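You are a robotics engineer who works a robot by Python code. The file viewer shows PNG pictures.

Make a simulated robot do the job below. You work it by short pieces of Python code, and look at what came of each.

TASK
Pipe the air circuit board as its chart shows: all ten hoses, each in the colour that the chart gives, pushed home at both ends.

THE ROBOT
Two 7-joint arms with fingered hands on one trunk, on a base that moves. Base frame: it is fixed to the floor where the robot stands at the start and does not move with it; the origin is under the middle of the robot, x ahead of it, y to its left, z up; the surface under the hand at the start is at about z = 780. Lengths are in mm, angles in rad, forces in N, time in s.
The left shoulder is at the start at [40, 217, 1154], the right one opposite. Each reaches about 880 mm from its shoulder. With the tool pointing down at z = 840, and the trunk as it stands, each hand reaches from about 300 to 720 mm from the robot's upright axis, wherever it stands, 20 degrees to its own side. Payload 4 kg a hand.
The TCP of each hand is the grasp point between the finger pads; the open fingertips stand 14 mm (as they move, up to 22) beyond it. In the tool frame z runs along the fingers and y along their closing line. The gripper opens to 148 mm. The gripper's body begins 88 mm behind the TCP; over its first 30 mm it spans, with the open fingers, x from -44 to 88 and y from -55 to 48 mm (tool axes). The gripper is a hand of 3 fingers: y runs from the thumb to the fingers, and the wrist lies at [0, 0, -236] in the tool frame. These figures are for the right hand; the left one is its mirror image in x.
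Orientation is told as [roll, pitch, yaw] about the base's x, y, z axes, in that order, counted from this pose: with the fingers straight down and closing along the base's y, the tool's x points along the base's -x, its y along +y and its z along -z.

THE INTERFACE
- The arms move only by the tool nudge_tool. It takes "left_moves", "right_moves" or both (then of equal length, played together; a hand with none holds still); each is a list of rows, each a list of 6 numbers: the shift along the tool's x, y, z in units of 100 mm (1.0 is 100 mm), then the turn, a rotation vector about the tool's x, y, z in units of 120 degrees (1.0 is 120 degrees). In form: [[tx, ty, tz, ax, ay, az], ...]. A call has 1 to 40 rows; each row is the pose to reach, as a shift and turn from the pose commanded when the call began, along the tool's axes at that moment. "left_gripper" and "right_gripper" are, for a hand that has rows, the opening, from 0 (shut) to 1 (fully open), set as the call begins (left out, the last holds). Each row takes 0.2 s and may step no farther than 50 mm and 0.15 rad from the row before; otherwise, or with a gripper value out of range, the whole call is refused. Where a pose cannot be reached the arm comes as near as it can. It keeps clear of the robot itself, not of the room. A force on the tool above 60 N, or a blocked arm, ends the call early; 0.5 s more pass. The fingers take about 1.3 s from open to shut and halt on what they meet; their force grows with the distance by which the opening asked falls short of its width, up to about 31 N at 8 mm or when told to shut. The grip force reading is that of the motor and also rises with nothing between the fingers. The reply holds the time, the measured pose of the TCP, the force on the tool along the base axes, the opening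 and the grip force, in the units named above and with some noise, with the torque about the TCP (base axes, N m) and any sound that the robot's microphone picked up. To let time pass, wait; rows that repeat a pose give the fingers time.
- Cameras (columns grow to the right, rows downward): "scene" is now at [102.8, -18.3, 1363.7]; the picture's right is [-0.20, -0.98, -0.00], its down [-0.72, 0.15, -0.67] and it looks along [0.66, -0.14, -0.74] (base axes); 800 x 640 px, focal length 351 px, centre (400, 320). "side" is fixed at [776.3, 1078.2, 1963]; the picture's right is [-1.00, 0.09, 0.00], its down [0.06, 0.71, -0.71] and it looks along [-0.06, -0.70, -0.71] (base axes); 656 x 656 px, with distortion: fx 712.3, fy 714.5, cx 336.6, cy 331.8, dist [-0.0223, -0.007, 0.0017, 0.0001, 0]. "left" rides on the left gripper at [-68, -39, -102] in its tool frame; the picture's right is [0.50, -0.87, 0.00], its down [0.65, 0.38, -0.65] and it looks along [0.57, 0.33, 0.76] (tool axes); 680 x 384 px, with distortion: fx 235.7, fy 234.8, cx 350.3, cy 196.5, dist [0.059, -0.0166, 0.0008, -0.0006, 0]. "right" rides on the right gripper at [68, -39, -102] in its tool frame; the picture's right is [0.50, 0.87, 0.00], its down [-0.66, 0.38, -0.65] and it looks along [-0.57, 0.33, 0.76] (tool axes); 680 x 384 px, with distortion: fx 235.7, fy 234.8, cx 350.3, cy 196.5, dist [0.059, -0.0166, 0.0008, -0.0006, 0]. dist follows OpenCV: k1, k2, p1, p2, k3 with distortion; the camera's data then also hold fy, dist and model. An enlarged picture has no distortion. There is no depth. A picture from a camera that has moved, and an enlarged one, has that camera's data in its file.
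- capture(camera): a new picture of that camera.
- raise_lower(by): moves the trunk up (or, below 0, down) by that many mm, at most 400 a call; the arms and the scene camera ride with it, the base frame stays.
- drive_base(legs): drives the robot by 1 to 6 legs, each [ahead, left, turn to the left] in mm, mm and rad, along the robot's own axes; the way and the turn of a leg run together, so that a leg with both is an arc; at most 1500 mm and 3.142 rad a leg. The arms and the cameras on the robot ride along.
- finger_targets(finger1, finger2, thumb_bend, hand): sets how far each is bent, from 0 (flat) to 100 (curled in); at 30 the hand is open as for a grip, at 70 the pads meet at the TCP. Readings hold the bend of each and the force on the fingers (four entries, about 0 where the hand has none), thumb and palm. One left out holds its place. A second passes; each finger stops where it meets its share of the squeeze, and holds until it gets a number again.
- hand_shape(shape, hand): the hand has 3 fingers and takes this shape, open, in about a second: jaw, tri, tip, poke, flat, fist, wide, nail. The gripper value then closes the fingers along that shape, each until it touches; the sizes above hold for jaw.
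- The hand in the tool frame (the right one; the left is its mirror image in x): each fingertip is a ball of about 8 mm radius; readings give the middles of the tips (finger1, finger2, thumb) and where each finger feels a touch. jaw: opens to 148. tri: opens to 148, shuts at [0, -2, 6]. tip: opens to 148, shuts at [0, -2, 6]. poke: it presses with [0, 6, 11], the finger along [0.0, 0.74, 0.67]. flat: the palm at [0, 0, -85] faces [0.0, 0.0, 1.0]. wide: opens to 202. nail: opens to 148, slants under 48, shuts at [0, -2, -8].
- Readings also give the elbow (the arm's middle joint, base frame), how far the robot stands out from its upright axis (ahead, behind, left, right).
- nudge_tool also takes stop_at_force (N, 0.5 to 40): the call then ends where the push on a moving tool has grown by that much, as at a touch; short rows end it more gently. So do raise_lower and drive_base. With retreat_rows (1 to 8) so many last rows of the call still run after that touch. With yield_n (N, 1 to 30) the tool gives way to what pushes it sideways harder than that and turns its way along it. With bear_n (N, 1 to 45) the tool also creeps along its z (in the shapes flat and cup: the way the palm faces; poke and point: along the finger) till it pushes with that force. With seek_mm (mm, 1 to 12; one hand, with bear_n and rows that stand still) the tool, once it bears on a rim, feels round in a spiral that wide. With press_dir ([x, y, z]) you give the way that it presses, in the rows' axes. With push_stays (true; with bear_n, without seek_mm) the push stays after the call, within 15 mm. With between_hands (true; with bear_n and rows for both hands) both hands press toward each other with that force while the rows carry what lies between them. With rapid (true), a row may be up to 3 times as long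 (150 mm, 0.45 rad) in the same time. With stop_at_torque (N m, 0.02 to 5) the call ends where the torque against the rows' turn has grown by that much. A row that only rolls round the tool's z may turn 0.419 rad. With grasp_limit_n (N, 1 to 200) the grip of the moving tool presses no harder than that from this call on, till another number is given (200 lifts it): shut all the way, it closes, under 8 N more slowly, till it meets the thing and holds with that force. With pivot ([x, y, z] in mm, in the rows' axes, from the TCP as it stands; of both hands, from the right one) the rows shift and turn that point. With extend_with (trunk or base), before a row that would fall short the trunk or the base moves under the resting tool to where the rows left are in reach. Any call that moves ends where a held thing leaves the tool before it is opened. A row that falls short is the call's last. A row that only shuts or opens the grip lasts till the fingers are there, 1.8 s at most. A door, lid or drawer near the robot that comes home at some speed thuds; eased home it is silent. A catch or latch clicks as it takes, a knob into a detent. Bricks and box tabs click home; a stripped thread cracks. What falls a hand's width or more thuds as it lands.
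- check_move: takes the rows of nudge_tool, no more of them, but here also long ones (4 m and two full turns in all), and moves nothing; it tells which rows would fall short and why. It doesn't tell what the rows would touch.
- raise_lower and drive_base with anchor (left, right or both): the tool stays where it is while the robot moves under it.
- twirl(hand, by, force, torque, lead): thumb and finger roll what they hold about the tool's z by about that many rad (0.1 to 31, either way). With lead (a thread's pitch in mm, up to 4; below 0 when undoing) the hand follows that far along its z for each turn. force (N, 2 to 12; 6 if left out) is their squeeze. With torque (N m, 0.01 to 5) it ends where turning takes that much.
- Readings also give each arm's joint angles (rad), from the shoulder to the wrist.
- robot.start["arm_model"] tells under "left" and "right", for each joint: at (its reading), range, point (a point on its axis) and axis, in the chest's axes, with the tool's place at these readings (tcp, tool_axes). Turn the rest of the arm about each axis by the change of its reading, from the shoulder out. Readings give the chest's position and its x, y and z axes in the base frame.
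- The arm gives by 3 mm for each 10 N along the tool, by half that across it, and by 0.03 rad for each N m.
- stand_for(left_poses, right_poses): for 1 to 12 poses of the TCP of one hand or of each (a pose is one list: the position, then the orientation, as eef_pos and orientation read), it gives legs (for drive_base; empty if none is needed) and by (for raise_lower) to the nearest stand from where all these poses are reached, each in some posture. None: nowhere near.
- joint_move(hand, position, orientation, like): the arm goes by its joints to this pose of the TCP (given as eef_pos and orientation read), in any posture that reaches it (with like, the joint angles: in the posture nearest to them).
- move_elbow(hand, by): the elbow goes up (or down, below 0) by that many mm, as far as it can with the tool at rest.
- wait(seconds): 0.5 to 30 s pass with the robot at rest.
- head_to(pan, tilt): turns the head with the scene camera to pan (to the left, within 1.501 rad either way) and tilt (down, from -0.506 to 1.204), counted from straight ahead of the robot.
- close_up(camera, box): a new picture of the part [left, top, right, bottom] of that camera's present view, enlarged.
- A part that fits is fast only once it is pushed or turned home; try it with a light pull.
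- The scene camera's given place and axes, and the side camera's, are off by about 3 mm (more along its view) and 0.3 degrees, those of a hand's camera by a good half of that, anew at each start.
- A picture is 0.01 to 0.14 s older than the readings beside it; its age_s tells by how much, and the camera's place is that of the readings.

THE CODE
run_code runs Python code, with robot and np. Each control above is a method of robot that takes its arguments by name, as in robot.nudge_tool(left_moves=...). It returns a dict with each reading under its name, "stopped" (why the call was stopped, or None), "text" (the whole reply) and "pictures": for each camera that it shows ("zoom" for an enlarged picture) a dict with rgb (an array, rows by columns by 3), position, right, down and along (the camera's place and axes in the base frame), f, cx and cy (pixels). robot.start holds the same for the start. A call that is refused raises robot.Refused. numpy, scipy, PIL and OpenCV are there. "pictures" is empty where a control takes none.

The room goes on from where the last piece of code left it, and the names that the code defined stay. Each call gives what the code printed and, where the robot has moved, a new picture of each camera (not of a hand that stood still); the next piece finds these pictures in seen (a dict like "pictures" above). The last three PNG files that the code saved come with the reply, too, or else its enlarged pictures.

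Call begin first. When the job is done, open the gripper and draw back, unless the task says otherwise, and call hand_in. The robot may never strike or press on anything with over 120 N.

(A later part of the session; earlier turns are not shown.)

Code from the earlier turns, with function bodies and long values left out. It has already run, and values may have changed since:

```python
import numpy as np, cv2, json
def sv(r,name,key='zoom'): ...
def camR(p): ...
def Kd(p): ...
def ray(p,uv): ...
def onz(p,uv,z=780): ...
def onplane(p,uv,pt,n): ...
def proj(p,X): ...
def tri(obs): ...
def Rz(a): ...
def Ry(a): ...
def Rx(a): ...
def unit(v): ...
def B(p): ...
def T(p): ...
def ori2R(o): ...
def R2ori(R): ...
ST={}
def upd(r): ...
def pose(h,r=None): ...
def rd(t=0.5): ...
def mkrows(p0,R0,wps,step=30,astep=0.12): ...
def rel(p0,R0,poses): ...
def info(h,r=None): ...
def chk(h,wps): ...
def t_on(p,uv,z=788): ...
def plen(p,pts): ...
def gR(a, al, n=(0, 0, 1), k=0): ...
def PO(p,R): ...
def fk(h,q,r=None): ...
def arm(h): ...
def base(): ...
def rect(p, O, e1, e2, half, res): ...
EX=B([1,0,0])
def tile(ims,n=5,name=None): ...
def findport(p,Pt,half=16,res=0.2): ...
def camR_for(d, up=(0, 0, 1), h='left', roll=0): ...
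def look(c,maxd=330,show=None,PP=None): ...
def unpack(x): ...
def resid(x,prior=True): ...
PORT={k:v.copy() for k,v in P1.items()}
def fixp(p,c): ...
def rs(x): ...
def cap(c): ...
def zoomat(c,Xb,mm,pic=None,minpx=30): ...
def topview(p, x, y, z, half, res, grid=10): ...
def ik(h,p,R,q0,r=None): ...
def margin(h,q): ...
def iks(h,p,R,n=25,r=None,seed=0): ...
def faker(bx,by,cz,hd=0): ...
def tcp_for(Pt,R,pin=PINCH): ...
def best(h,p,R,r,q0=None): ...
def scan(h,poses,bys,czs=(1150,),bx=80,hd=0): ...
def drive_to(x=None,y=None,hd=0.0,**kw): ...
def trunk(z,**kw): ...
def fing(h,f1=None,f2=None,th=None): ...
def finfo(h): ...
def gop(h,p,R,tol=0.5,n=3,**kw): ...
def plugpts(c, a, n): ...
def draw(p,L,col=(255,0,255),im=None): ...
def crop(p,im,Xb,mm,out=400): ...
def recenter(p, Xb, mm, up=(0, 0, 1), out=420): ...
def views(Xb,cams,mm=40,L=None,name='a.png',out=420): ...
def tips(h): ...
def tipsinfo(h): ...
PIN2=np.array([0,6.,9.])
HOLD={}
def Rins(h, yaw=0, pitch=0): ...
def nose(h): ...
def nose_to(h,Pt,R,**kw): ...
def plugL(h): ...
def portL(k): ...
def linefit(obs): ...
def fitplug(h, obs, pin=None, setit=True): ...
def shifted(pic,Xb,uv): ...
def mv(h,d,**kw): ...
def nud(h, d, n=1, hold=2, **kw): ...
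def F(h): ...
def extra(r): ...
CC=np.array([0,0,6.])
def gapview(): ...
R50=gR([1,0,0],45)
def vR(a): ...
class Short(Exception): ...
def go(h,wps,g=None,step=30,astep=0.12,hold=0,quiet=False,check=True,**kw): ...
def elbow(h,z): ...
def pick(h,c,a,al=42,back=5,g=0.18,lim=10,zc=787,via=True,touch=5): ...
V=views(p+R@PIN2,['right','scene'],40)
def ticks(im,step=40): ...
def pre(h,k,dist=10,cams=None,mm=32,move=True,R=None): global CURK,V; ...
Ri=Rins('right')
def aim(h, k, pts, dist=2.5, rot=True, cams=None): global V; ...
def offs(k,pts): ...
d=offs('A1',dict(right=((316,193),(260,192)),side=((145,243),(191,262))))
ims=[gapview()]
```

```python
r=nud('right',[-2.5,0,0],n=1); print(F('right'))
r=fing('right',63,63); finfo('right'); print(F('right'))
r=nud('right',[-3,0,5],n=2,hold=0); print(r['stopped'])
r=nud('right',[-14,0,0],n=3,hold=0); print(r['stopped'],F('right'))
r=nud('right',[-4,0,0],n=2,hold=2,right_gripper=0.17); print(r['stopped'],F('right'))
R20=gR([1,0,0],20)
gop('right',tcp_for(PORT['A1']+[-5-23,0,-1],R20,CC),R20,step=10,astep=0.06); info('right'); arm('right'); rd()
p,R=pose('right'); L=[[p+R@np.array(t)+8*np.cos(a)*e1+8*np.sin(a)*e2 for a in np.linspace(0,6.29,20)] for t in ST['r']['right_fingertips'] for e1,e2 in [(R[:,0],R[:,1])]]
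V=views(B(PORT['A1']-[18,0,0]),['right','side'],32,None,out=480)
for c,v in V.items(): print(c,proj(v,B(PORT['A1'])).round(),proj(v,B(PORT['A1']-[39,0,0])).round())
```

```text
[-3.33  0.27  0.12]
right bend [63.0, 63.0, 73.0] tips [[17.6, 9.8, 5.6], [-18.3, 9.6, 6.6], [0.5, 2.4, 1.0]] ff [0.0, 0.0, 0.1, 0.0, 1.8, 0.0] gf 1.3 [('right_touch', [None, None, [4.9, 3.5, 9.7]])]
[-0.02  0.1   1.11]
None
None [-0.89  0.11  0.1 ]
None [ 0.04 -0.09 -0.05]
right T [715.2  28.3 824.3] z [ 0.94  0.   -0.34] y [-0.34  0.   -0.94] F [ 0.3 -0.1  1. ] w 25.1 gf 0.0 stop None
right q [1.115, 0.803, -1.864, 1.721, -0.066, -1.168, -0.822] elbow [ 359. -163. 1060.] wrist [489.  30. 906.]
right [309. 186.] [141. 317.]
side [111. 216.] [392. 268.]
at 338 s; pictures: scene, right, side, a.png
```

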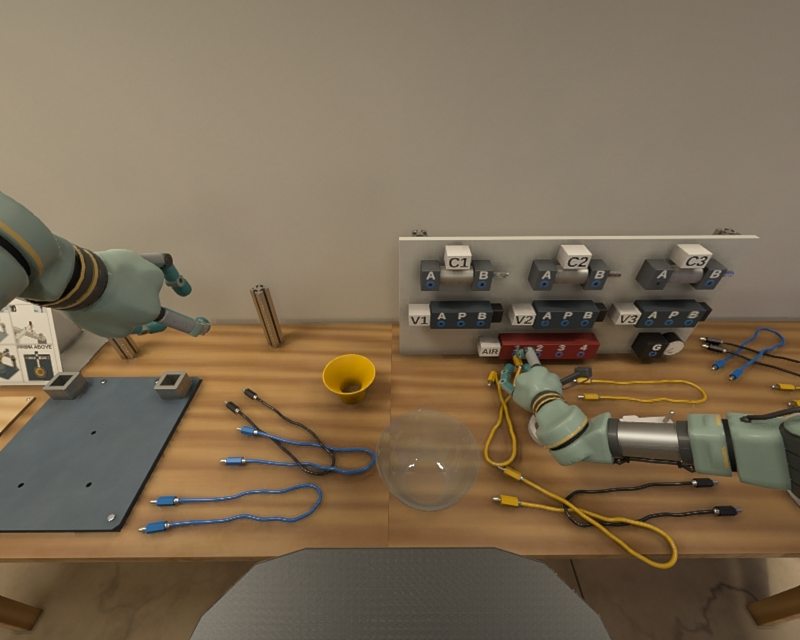

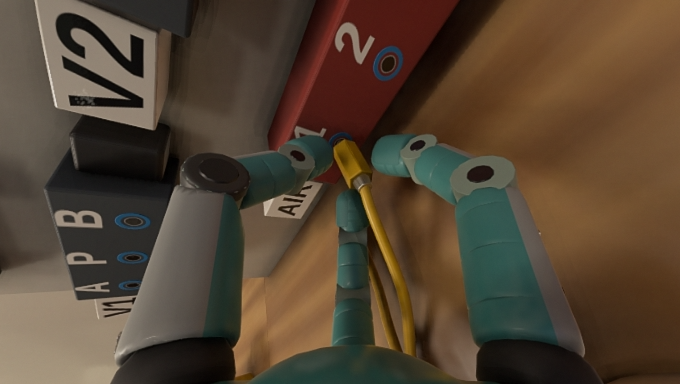

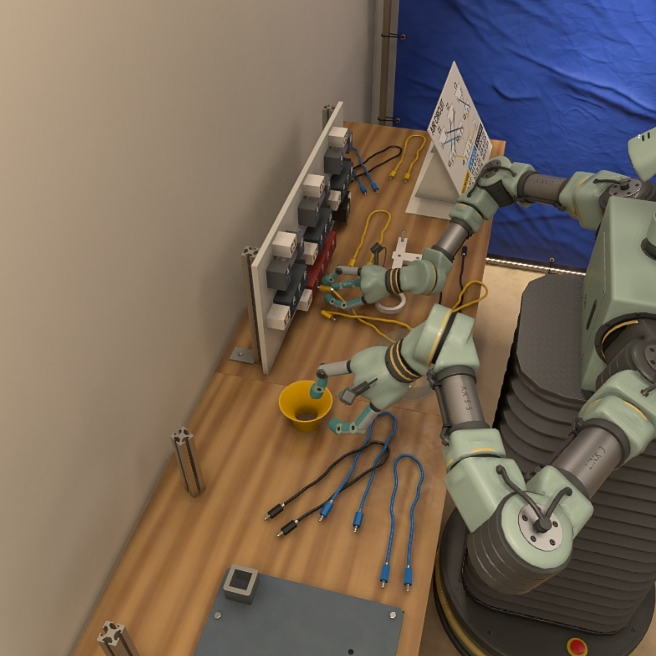

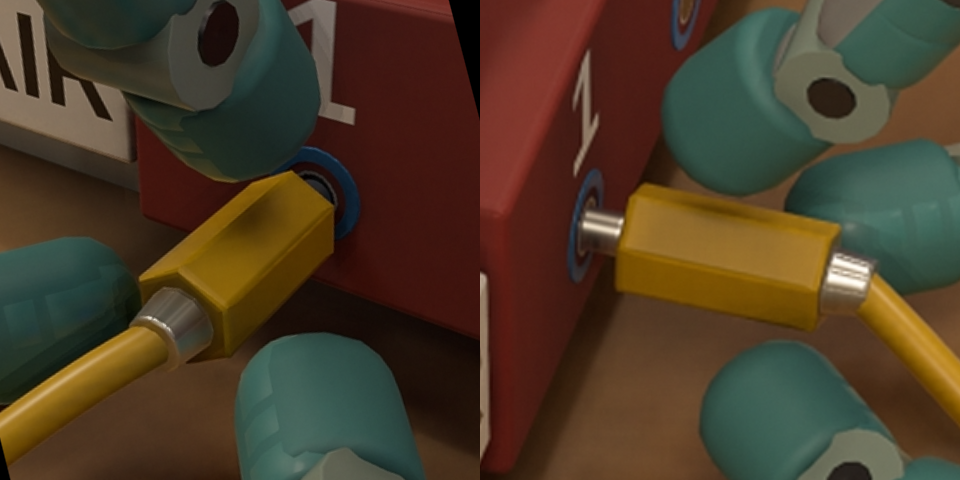

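```python
def Mport(h,k):
    r=ST['r']; d=(T(pose(h)[0])-PORT[k])/1000; return T(r[h+'_torque'])+np.cross(d,F(h))
r=nud('right',[0,0,0],hold=7,right_gripper=0.0,grasp_limit_n=20); print(F('right').round(1),Mport('right','A1')); finfo('right'); ims=[gapview()]
p0=T(pose('right')[0]); R=pose('right')[1]
for bn in (8,12,16):
    r=upd(robot.nudge_tool(right_moves=[[0]*6]*10,bear_n=bn,yield_n=1,press_dir=[float(x) for x in R.T@EX]))
    print(bn,(T(pose('right')[0])-p0).round(1),T(pose('right')[1][:,2]),F('right').round(1),Mport('right','A1'),r['stopped'],extra(r)); ims.append(gapview())
    R=pose('right')[1]
print(r['text'][-600:])
tile(ims,4,'a.png')
```

```text
[0.  0.1 0.1] [-0.01 -0.07  0.01]
right bend [68.0, 68.0, 68.0] tips [[11.2, 6.1, 6.1], [-11.2, 5.8, 5.2], [0.3, -10.1, 5.7]] ff [19.0, 18.5, 0.0, 0.0, 17.9, 0.1] gf 19.7 [('right_touch', [[6.8, 3.7, 5.4], [-6.6, 2.6, 5.0], [-0.4, -5.4, 6.3]])]
8 [1.  0.1 1.2] [ 0.94  0.   -0.34] [-6.8 -0.2  1.3] [-0.02  0.01 -0.06] None []
12 [2.3 0.6 0.4] [ 0.94  0.   -0.34] [-10.9  -0.1   1.2] [-0.01  0.02 -0.04] None []
16 [7.4 0.7 1.3] [ 0.94  0.   -0.35] [-12.8   0.3   0.9] [-0.    0.   -0.05] None ['heard: snap']
tips: [[10.2, 6.7, 6.7], [-11.5, 7.7, 4.7], [-0.4, -8.9, 4.0]]
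right_touch: [[6.4, 5.1, 5.2], [-7.6, 4.0, 4.8], [0.2, -4.9, 6.1]]
right_joint angles: [1.127, 0.789, -1.862, 1.681, -0.058, -1.124, -0.838]
right_elbow: [289.6, -270.0, 1062.6]
right joints allow a turn about the tool's z of: [5.236, -2.618]
trunk travel left (down, up): [-359.0, 147.0]
robot x, y, heading: [169.0, 252.0, -0.342]
stands out: [665.0, 276.0, 608.0, 530.0]
chest position: [171.6, 251.1, 1185.3]
chest axes: [[0.9429, -0.333, -0.0013], [0.333, 0.9429, -0.0005], [0.0014, 0.0, 1.0]]
head pan, tilt: [0.0, 0.7]
heard: snap
at 347 s; pictures: scene, right, side, a.png
```

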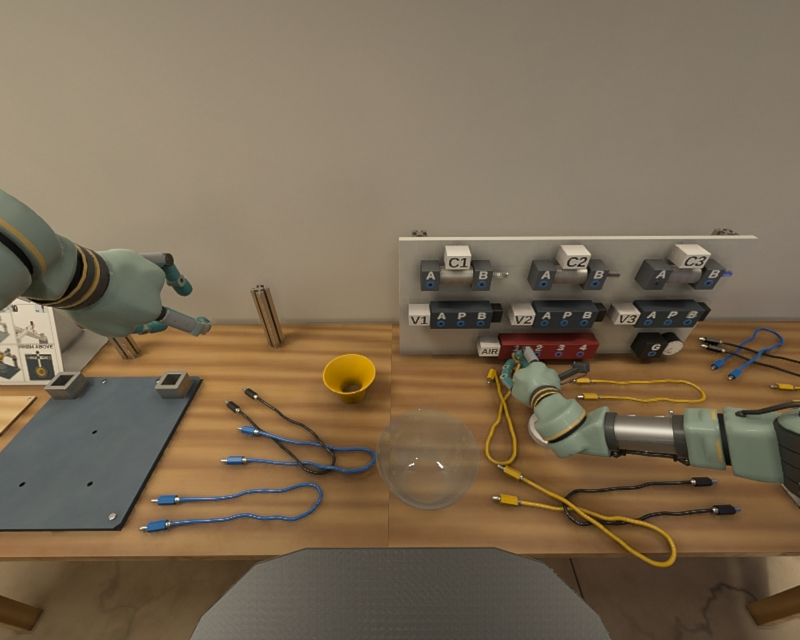

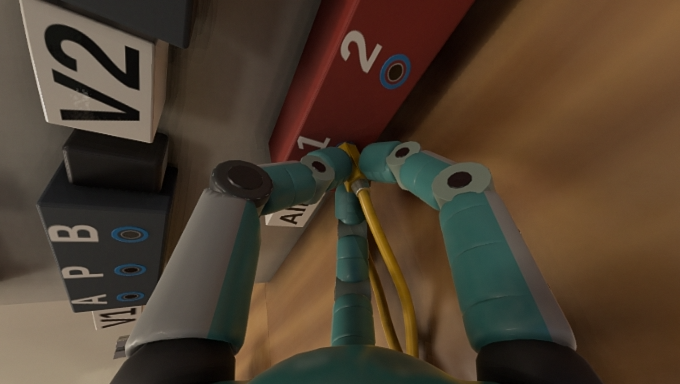

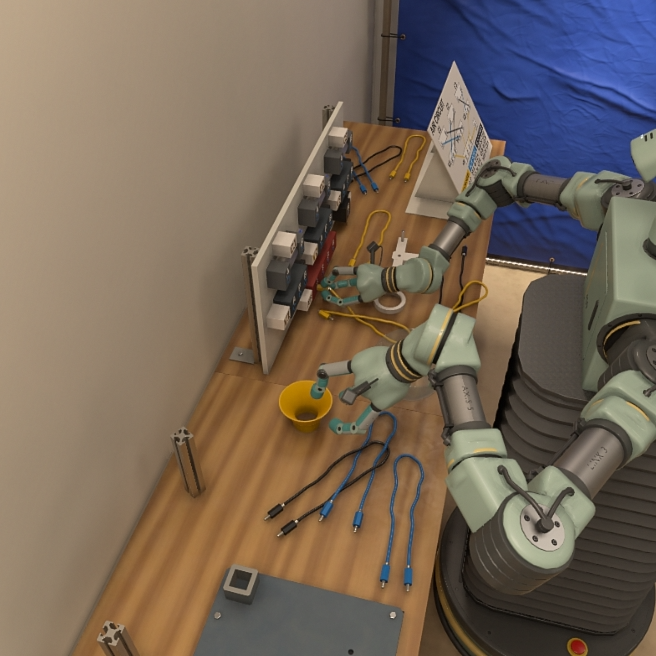

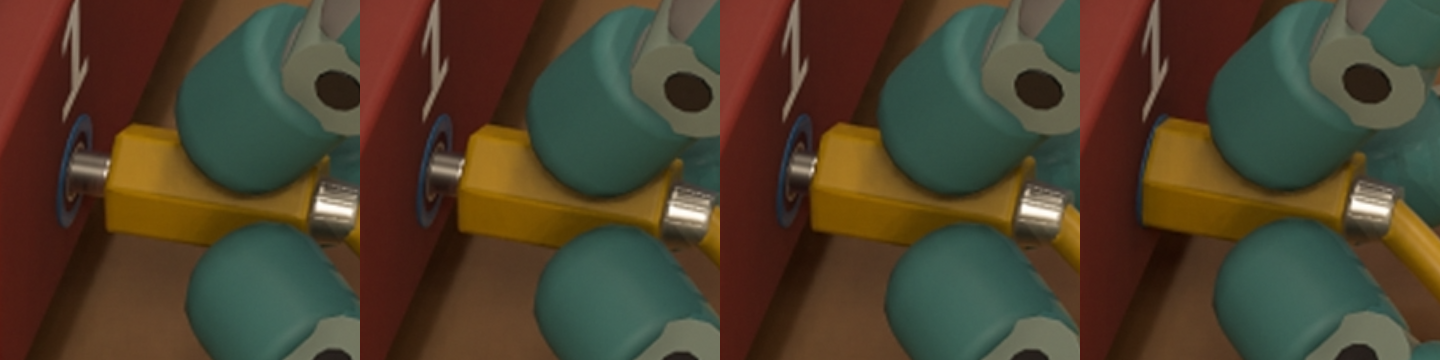

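```python
print(F('right'))
p0=T(pose('right')[0])
for i in range(8):
    r=nud('right',[-3,0,0],hold=2); print((T(pose('right')[0])-p0).round(1),F('right').round(1))
    if F('right')[0]>4: break
r=nud('right',[F('right')[0]/1.8,0,0],hold=0)
r=nud('right',[0,0,0],hold=4,right_gripper=0.17); print(r['stopped'],F('right'))
r=nud('right',[-20,0,4],n=3,hold=0); r=nud('right',[-10,0,40],n=4,hold=0,right_gripper=0.25)
go('right',[(tcp_for([600,-80,1000],R50,CC),R50)],step=25); arm('right')
z=zoomat('scene',B([640,100,790]),130); tile([topview(z,640,90,787,(130,130),0.36,grid=20)],1,'a.png')
V=views(B([715,70,800]),['right','side','left'],60,None,name='b.png',out=400)
```

```text
[-12.79   0.29   0.88]
[-0.3  0.2  0. ] [-12.4  -0.6   0.8]
[-1.   0.5 -0.5] [-5.8  0.4 -1.8]
[-1.4  0.5 -0.3] [-1.5  0.5 -2.6]
[-2.   0.8  1.6] [ 3.6  0.2 -4.2]
[-2.  -0.1  2. ] [ 8.5  0.3 -4.9]
None [-0.24 -0.08 -0.26]
right T [ 596.7  -80.7 1004.9] z [ 0.71 -0.   -0.71] y [-0.71 -0.   -0.71] F [-1.   0.5 -0.4] w 38.9 gf 0.0 stop None
right q [1.792, 1.347, -1.878, 2.229, 1.187, -1.197, -1.702] elbow [ 225. -272. 1203.] wrist [ 425.  -79. 1174.]
at 359 s; pictures: scene, right, side, a.png, b.png
```

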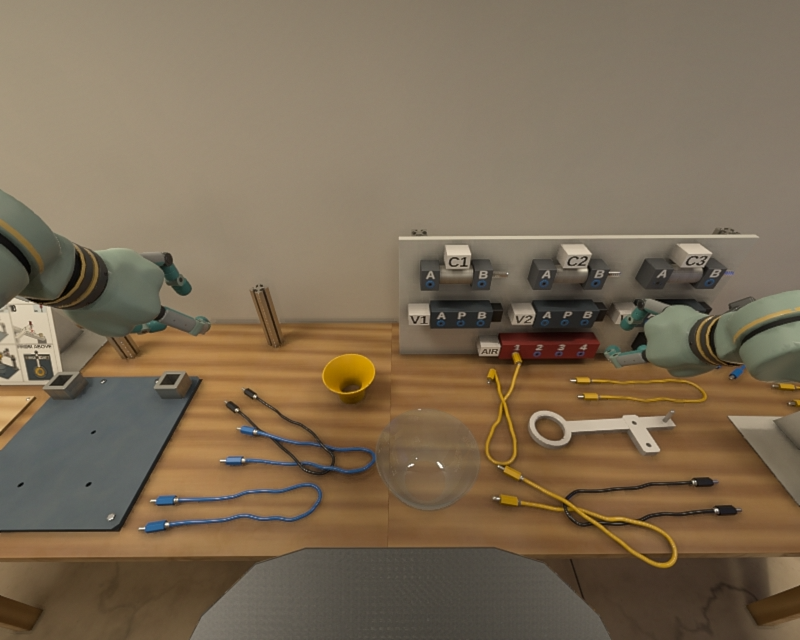

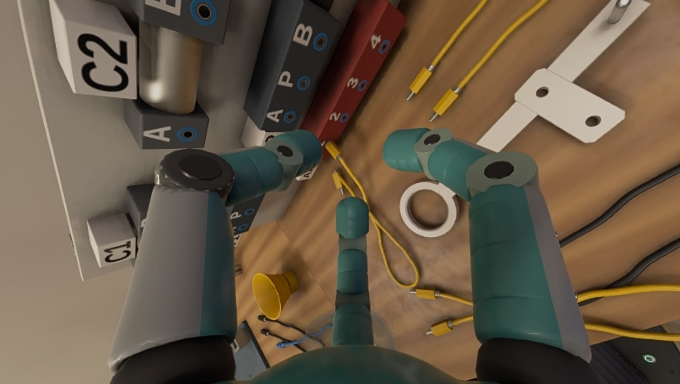

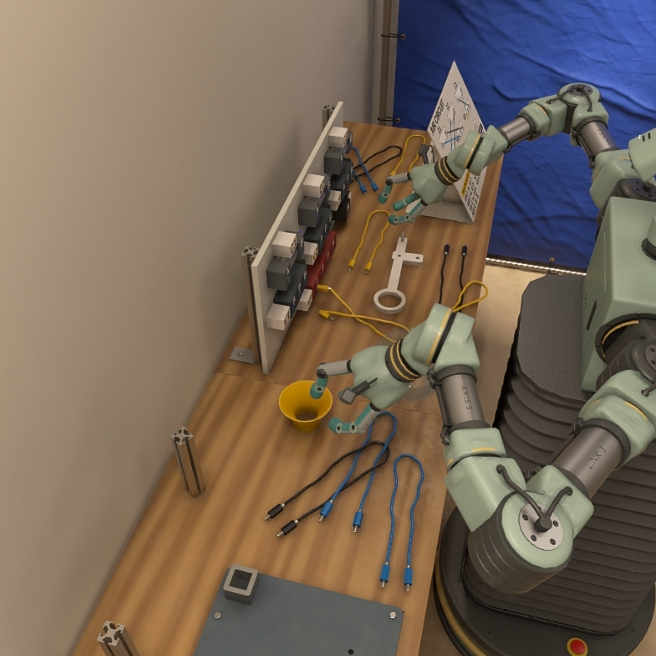

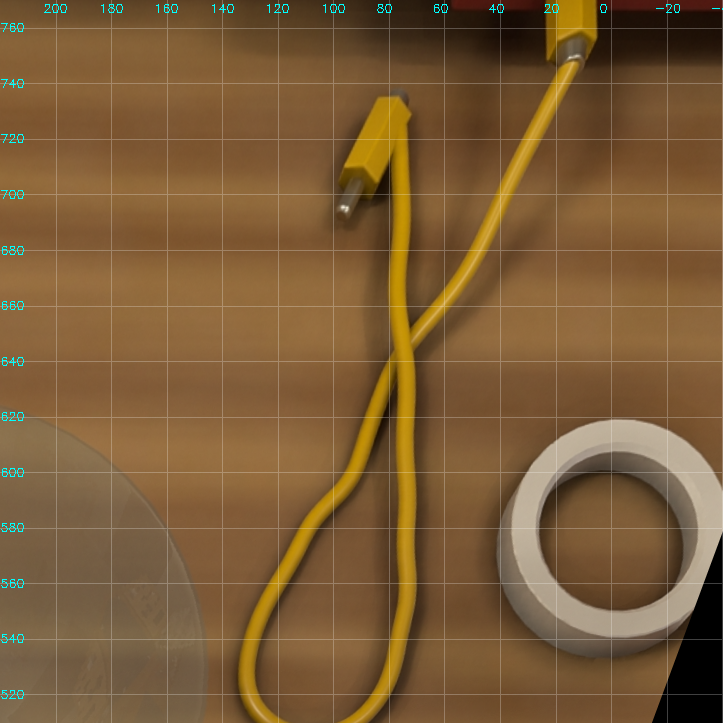

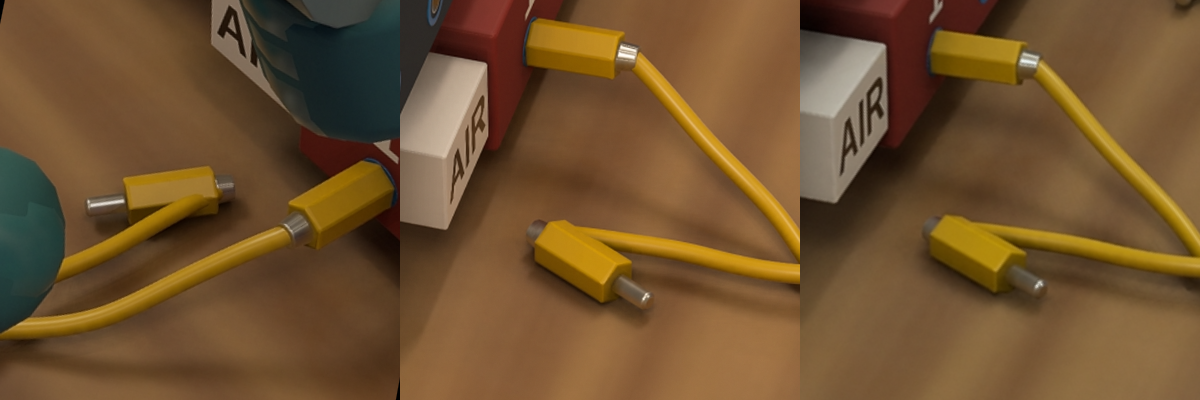

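```python
def grabhose(h,c,thumbdir,al=88,g=0.19,lim=20,z=783,via=True):
    R=gR([thumbdir[0],thumbdir[1],0],al); P=np.array([c[0],c[1],0.])
    if via: go(h,[(tcp_for(P+[0,0,z+120],R,CC),R),(tcp_for(P+[0,0,z+30],R,CC),R)],g=g,quiet=True)
    gop(h,tcp_for(P+[0,0,z+20],R,CC),R,g=g,tol=0.8,n=2)
    r=go(h,[(tcp_for(P+[0,0,z-4],R,CC),R)],step=1.5,stop_at_force=5,quiet=True)
    t=np.array(tips(h)); print('down: tips',t.round(1).tolist(),'F',F(h).round(1))
    r=nud(h,[0,0,0],hold=8,**{h+'_gripper':0.0},grasp_limit_n=lim,bear_n=4); finfo(h)
    r=nud(h,[0,0,25],n=5,hold=1); finfo(h); print(r['stopped'])
go('right',[(tcp_for([560,-200,1050],R50,CC),R50)],step=25)
Rv=gR([0,-1,0],88)
go('left',[(B([540,300,1080]),gR([0.6,-0.8,0],75)),(B([555,100,1000]),Rv)],g=0.19); arm('left')
grabhose('left',(560,77),(0,-1)); arm('left')
p,R=pose('left'); V=views(p,['left','scene'],50)
```

```text
right T [ 553.8 -199.6 1054.8] z [ 0.71 -0.   -0.71] y [-0.71 -0.   -0.71] F [ 0.2  0.1 -0.4] w 38.9 gf 0.0 stop None
left T [ 555.3  101.8 1000. ] z [-0.   -0.04 -1.  ] y [ 0.    1.   -0.04] F [ 0.3 -0.2  0.5] w 28.5 gf 0.1 stop None
left q [1.625, -0.297, -1.461, 1.037, 2.241, -2.009, -2.71] elbow [ 457.  374. 1208.] wrist [ 550.  113. 1238.]
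Traceback (most recent call last):
  File "code56", line 13, in <module>
    grabhose('left',(560,77),(0,-1)); arm('left')
    ~~~~~~~~^^^^^^^^^^^^^^^^^^^^^^^^
  File "code56", line 4, in grabhose
    if via: go(h,[(tcp_for(P+[0,0,z+120],R,CC),R),(tcp_for(P+[0,0,z+30],R,CC),R)],g=g,quiet=True)
            ~~^^^^^^^^^^^^^^^^^^^^^^^^^^^^^^^^^^^^^^^^^^^^^^^^^^^^^^^^^^^^^^^^^^^^^^^^^^^^^^^^^^^
  File "code46", line 7, in go
    if 'every row is in reach' not in t: raise Short(t.split('\n')[0])
                                         ^^^^^^^^^^^^^^^^^^^^^^^^^^^^^
Short: left hand would fall short: row 5, 6, 7 (row 5: joint 2 at its end (1 is at the shoulder); short by 14.0 mm and 0.0 rad; the last pose is in reach with the trunk moved by -100.0 mm; with extend_with the robot looks for a place from which the rows are in reach)
at 365 s; pictures: scene, right, left, side
```

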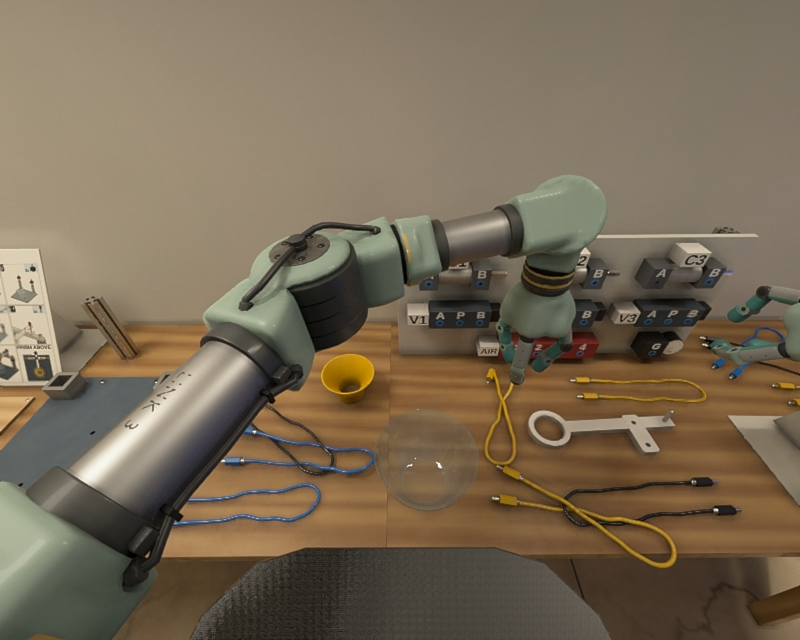

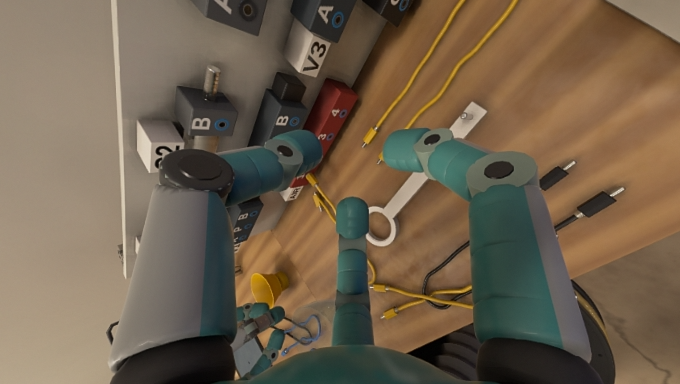

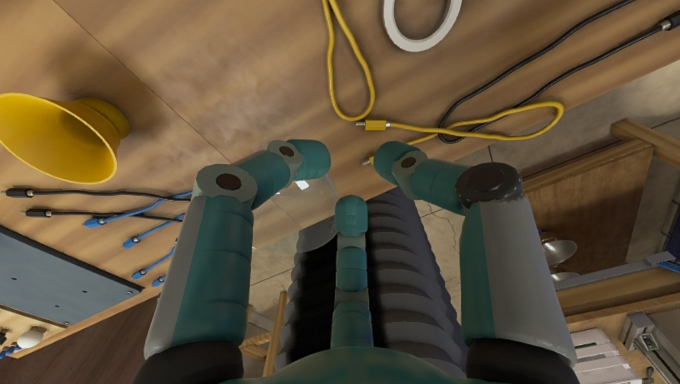

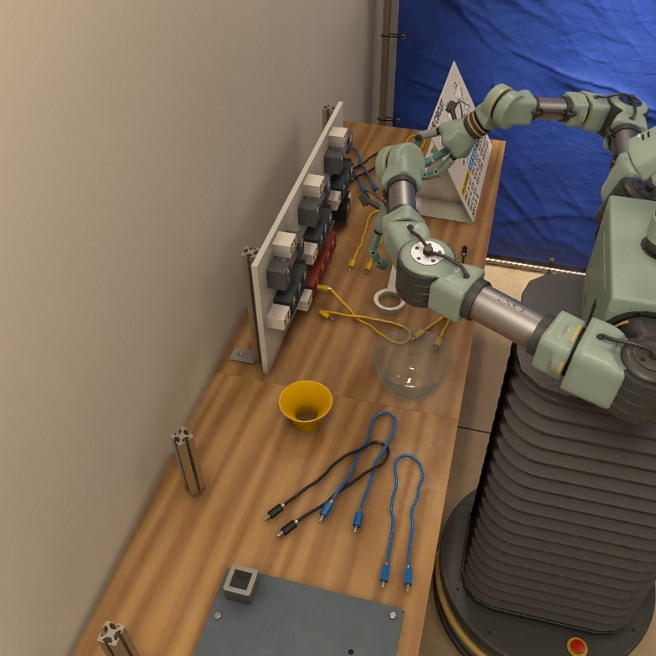

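```python
def bpos():
    b=ST['r']['robot x, y, heading']; return T([b[0],b[1],0])
R60=gR([1,0,0],60)
def park(h,z=1170,dy=270,x=560,g=None):
    s=1 if h=='left' else -1; p,R=pose(h); t=T(p); b=bpos()
    w=[]
    if t[2]<z-60: w.append((B([min(t[0],640),t[1],min(z,max(t[2]+60,1000))]),R))
    w.append((B([x,b[1]+s*dy,z]),R60)); go(h,w,g=g,quiet=True)
park('right')
go('left',[(B([540,270,1060]),Rv)],quiet=True)
drive_to(75,125); arm('left'); arm('right')
grabhose('left',(560,77),(0,-1)); arm('left')
p,R=pose('left'); V=views(p,['left','scene'],50)
```

```text
base [ 77.6 129.1] 0.002 chest z 1183.3
left q [1.77, 0.194, -1.473, 1.63, 2.454, -2.04, -2.571] elbow [ 474.  388. 1258.] wrist [ 535.  118. 1299.]
right q [2.231, 0.988, -1.724, 2.121, 2.176, -1.806, -1.454] elbow [ 299. -375. 1319.] wrist [ 436. -138. 1376.]
down: tips [[578.8, 87.9, 789.1], [540.3, 88.6, 788.0], [559.0, 55.4, 789.3]] F [0.4 1.1 1.9]
left bend [71.0, 69.0, 70.0] tips [[-2.7, 6.0, 3.9], [7.9, 5.4, 6.9], [-0.3, -10.3, 7.0]] ff [0.1, 5.3, 0.0, 0.0, 0.1, 0.0] gf 19.8 [('left_touch', [None, [3.7, 9.3, 15.2], None])]
left bend [71.0, 69.0, 70.0] tips [[-2.7, 6.0, 3.9], [7.9, 5.4, 6.9], [-0.3, -10.3, 7.0]] ff [0.0, 0.0, 0.1, 0.0, 0.1, 0.1] gf 20.1 []
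None
left q [1.246, 0.098, -1.508, 1.45, 1.833, -1.843, -2.786] elbow [ 466.  352. 1068.] wrist [ 556.   88. 1056.]
at 386 s; pictures: scene, right, left, side, a.png
```

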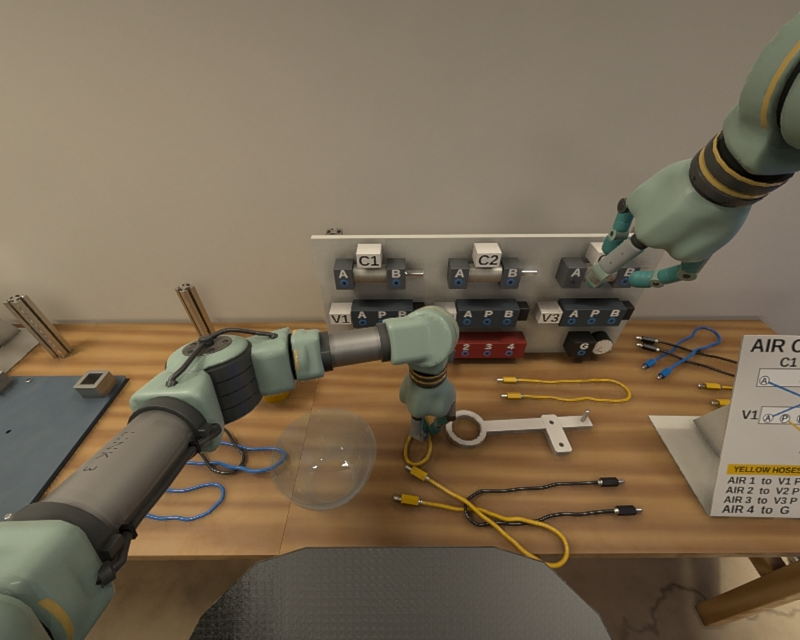

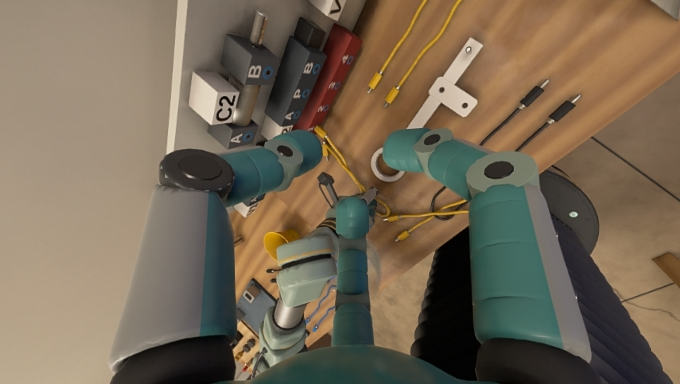

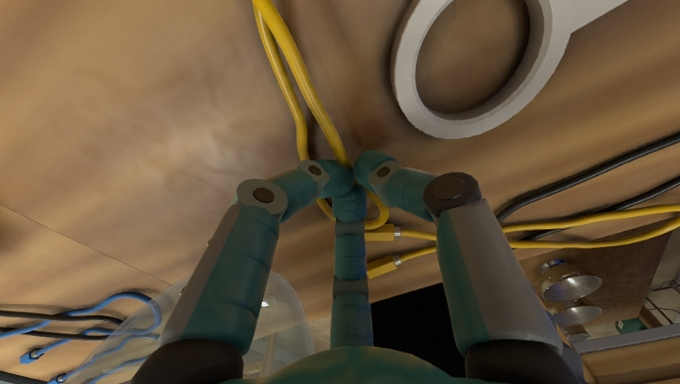

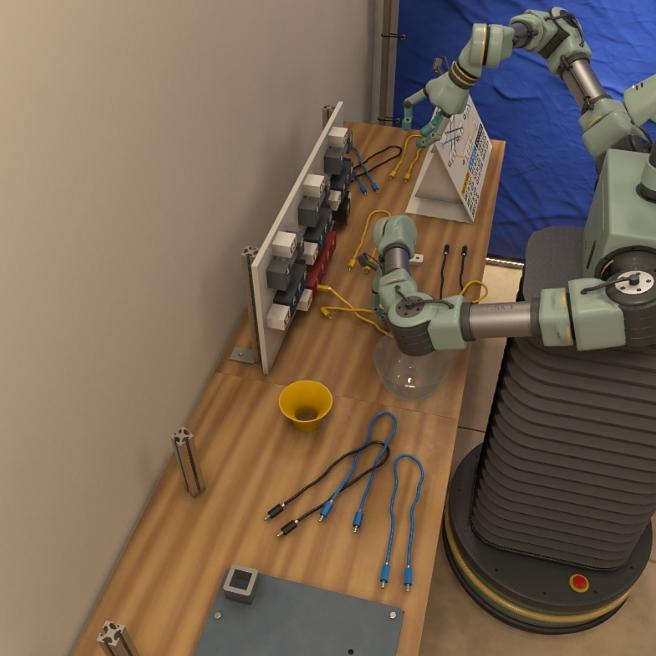

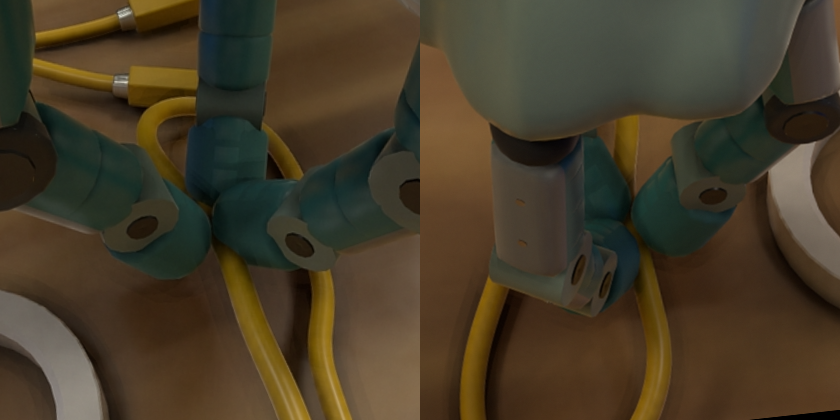

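```python
p,R=pose('left')
go('left',[(B([545,90,900]),R),(B([545,120,990]),R)],step=15); rd(2); arm('left')
V=views(B([610,110,920]),['right','scene','side'],130,out=480)
```

```text
left T [544.7 120.6 989.7] z [ 0.   -0.04 -1.  ] y [ 0.    1.   -0.04] F [ 0.4 -0.8 -0.9] w 1.1 gf 19.7 stop None
left q [1.614, 0.237, -1.487, 1.689, 2.278, -1.984, -2.602] elbow [ 480.  403. 1201.] wrist [ 541.  132. 1227.]
at 391 s; pictures: scene, left, side, a.png
```

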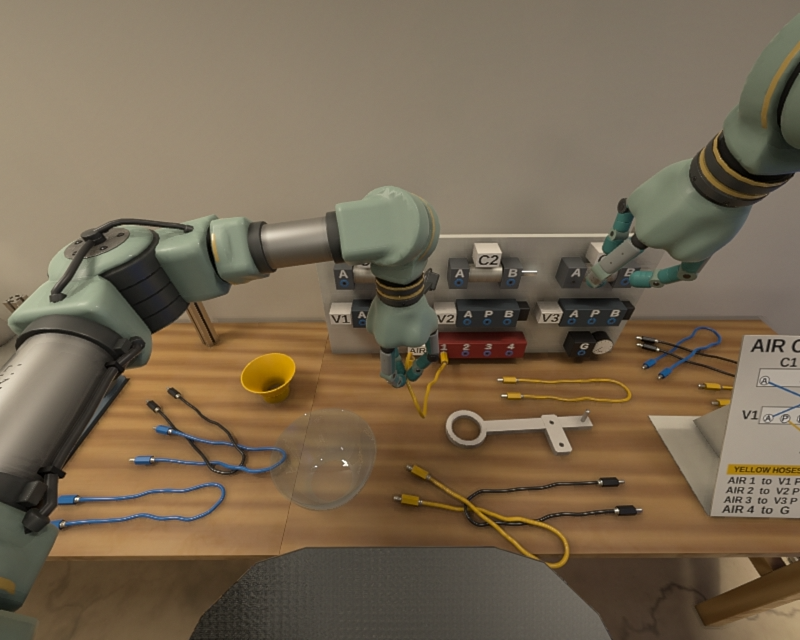

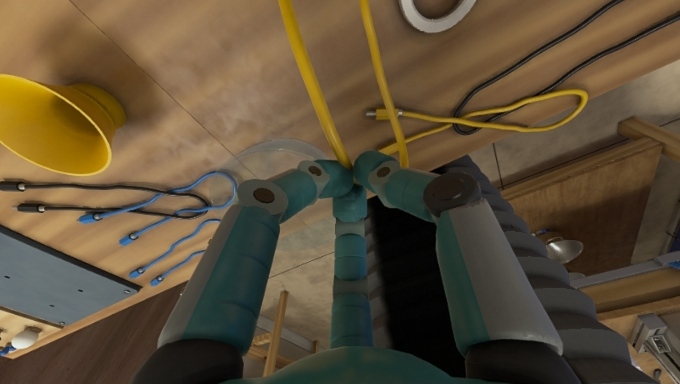

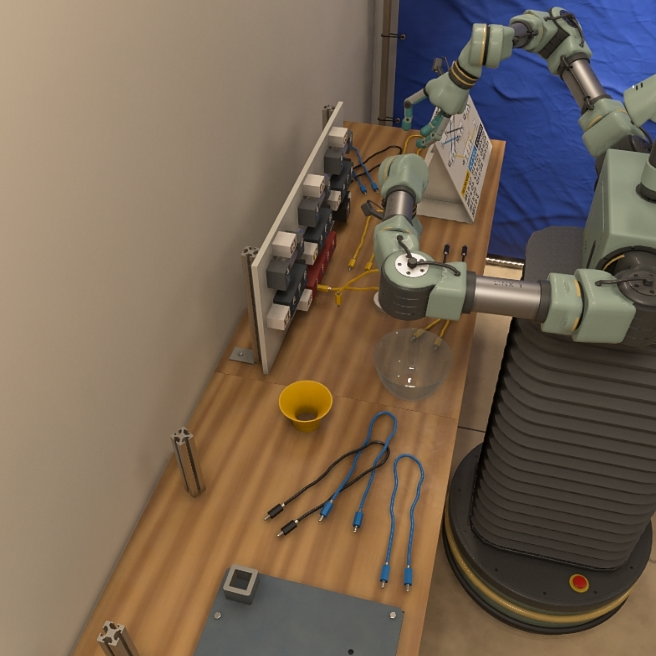

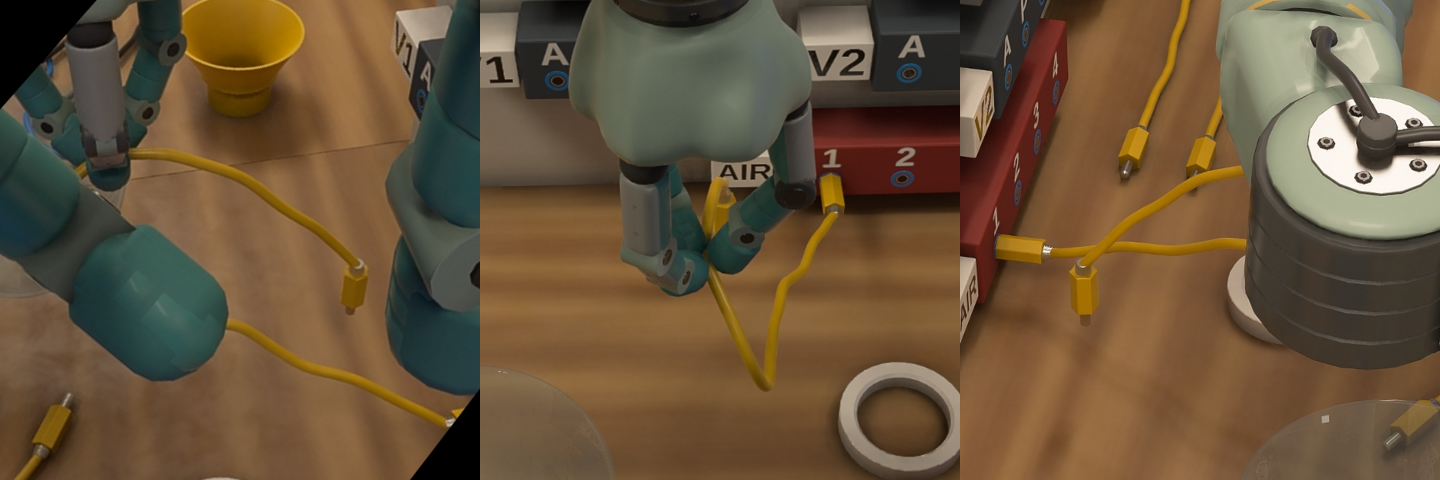

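```python
p,R=pose('left')
for ang in (-0.7,-0.55,-0.4,-0.25):
    w=[(B([490,130,975]),Rz(ang)@R)]
    t=chk('left',w)
    if 'every row' in t: break
print(ang); go('left',w,step=12,astep=0.06); rd(3); arm('left')
V=views(B([605,50,890]),['scene','side','right'],70,out=480)
```

```text
-0.7
left T [489.8 130.2 976.3] z [-0.02 -0.03 -1.  ] y [ 0.64  0.77 -0.03] F [ 1.7  0.3 -1.2] w 0.6 gf 20.1 stop None
left q [1.442, 0.253, -1.309, 1.906, 2.354, -2.26, -2.962] elbow [ 477.  410. 1145.] wrist [ 491.  139. 1214.]
at 397 s; pictures: scene, left, side, a.png
```

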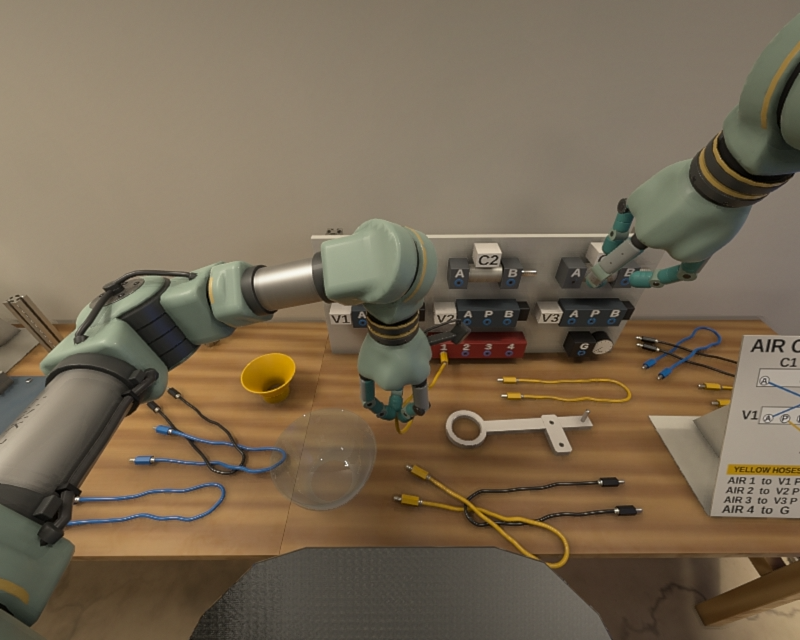

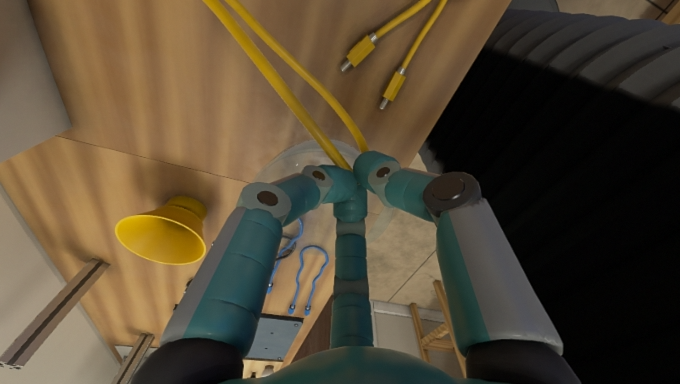

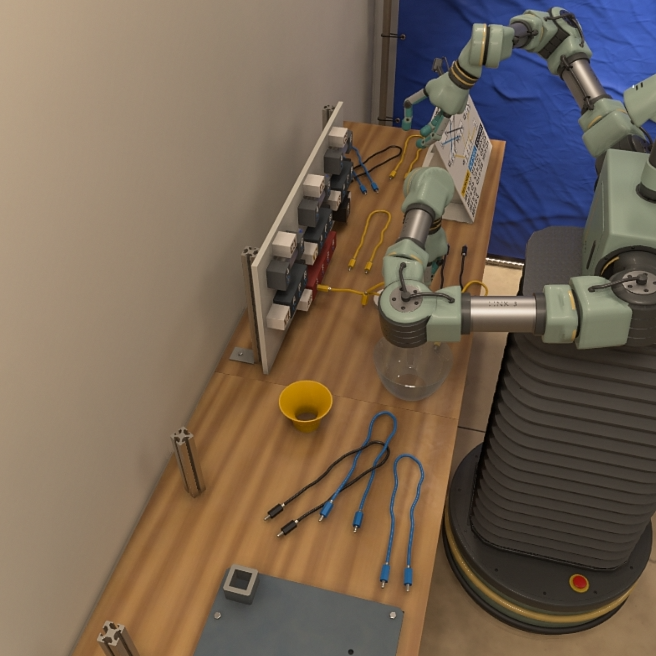

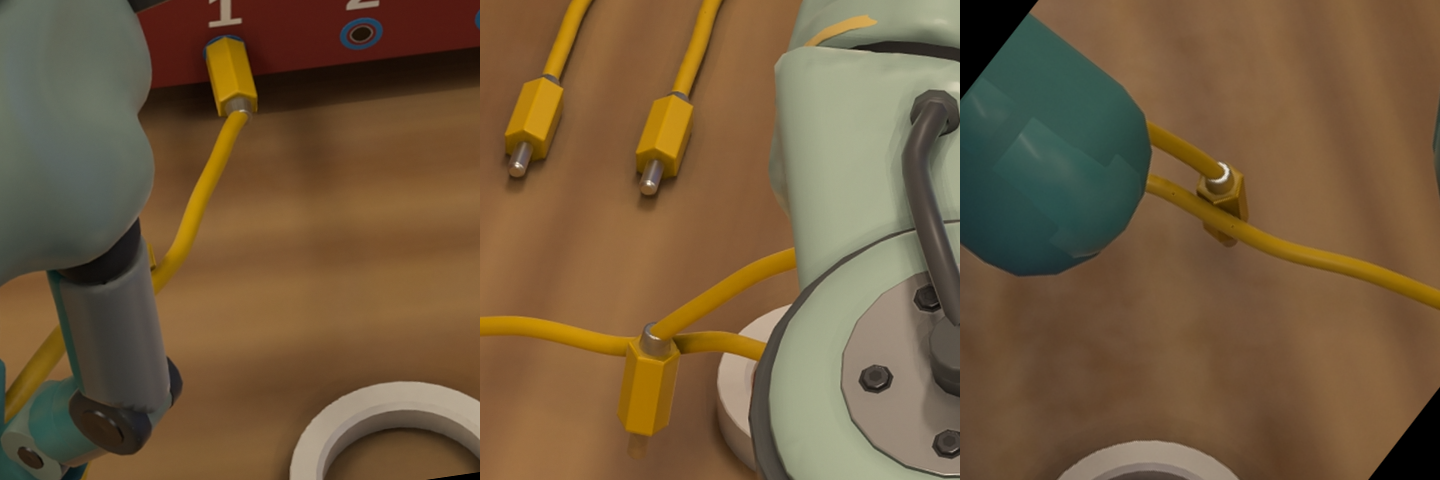

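```python
Rv=gR([0,-1,0],88); Ra=Rz(0.7)@Rv
go('left',[(B([540,125,965]),Rv),(B([580,112,930]),Ra)],step=12,astep=0.06); rd(1.5)
V=views(B([690,205,850]),['scene','side'],70,out=400,name='b.png')
go('left',[(B([580,112,905]),Ra),(B([530,70,812]),Ra)],step=8); rd(1); arm('left')
z=zoomat('side',B([640,140,790]),130); tile([topview(z,640,130,787,(130,130),0.4,grid=20)],1,'a.png')
```

```text
left T [580.6 110.9 930.4] z [ 0.02 -0.03 -1.  ] y [-0.64  0.77 -0.04] F [-0.4  0.3 -0.4] w 0.6 gf 20.1 stop None
left T [530.4  71.6 811.2] z [ 0.02 -0.03 -1.  ] y [-0.64  0.77 -0.03] F [1.2 0.1 1.3] w 0.6 gf 19.6 stop None
left q [1.251, 0.101, -1.569, 1.571, 1.803, -1.826, -1.969] elbow [ 465.  352. 1067.] wrist [ 520.   79. 1049.]
at 410 s; pictures: scene, left, side, b.png, a.png
```

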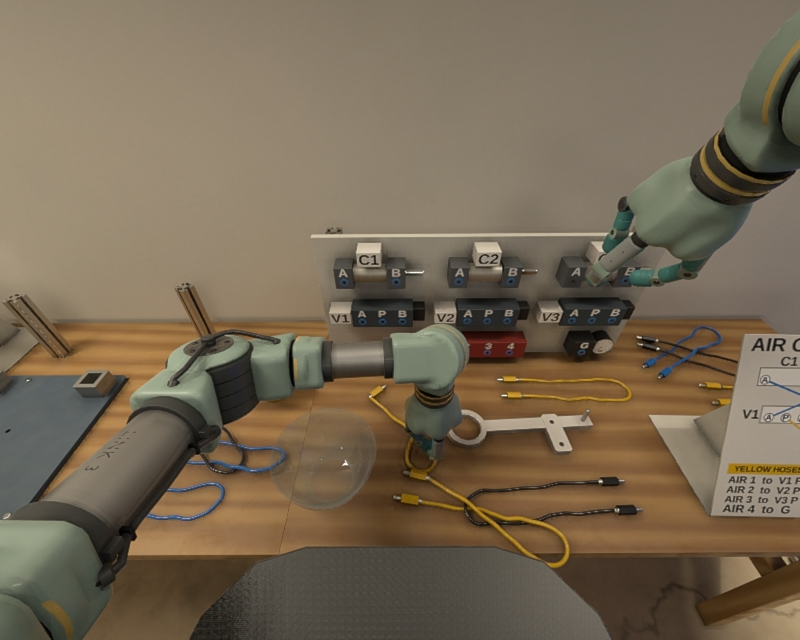

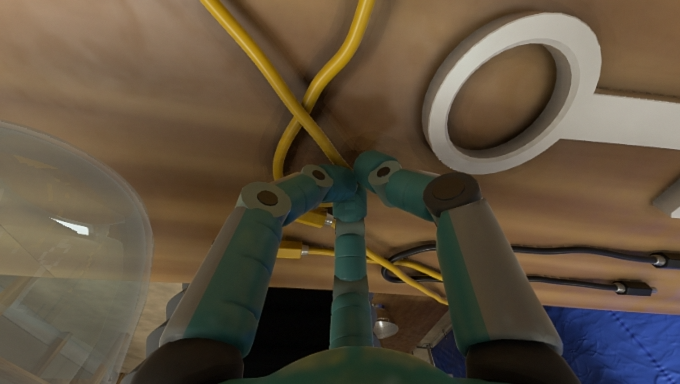

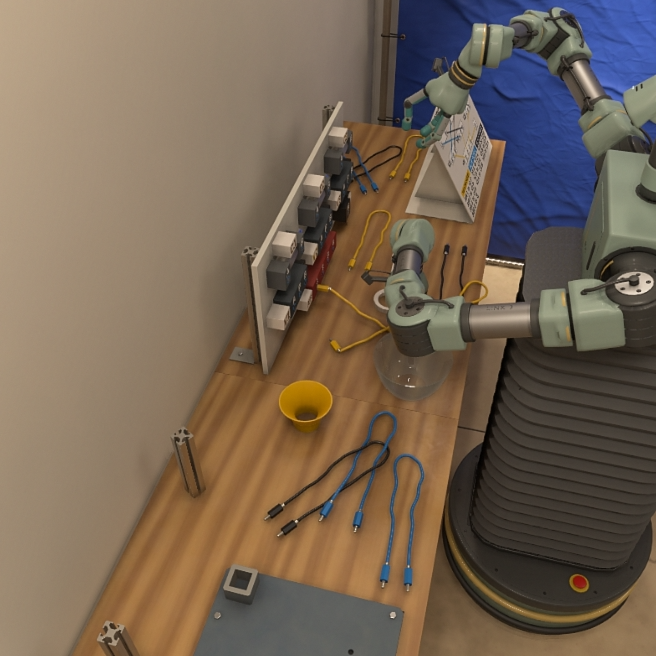

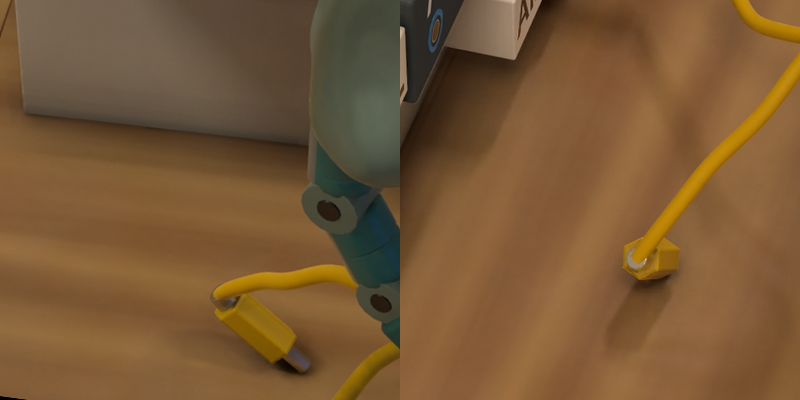

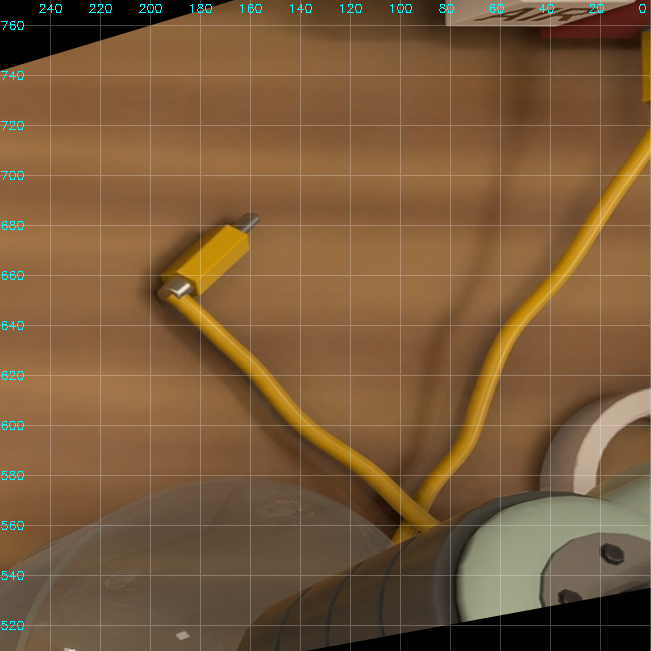

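```python
go('left',[(B([520,15,815]),Ra)],step=8)
r=nud('left',[0,0,0],hold=4,left_gripper=0.25)
go('left',[(B([520,15,860]),Ra),(B([540,150,1020]),Ra)],step=25,quiet=True); park('left')
def top(x,y,half=(130,130),res=0.36,c='scene',z=787,name='a.png',grid=20):
    hh=half if np.isscalar(half) else max(half); zz=zoomat(c,B([x,y,z]),hh*1.1); im=topview(zz,x,y,z,half,res,grid=grid)
    if name: tile([im],1,name)
    return im
_=top(620,90)
```

```text
left T [518.9  12.9 815.6] z [ 0.02 -0.02 -1.  ] y [-0.64  0.76 -0.03] F [-0.5 -0.2  0.2] w 0.6 gf 20.2 stop None
at 420 s; pictures: scene, left, side, a.png
```

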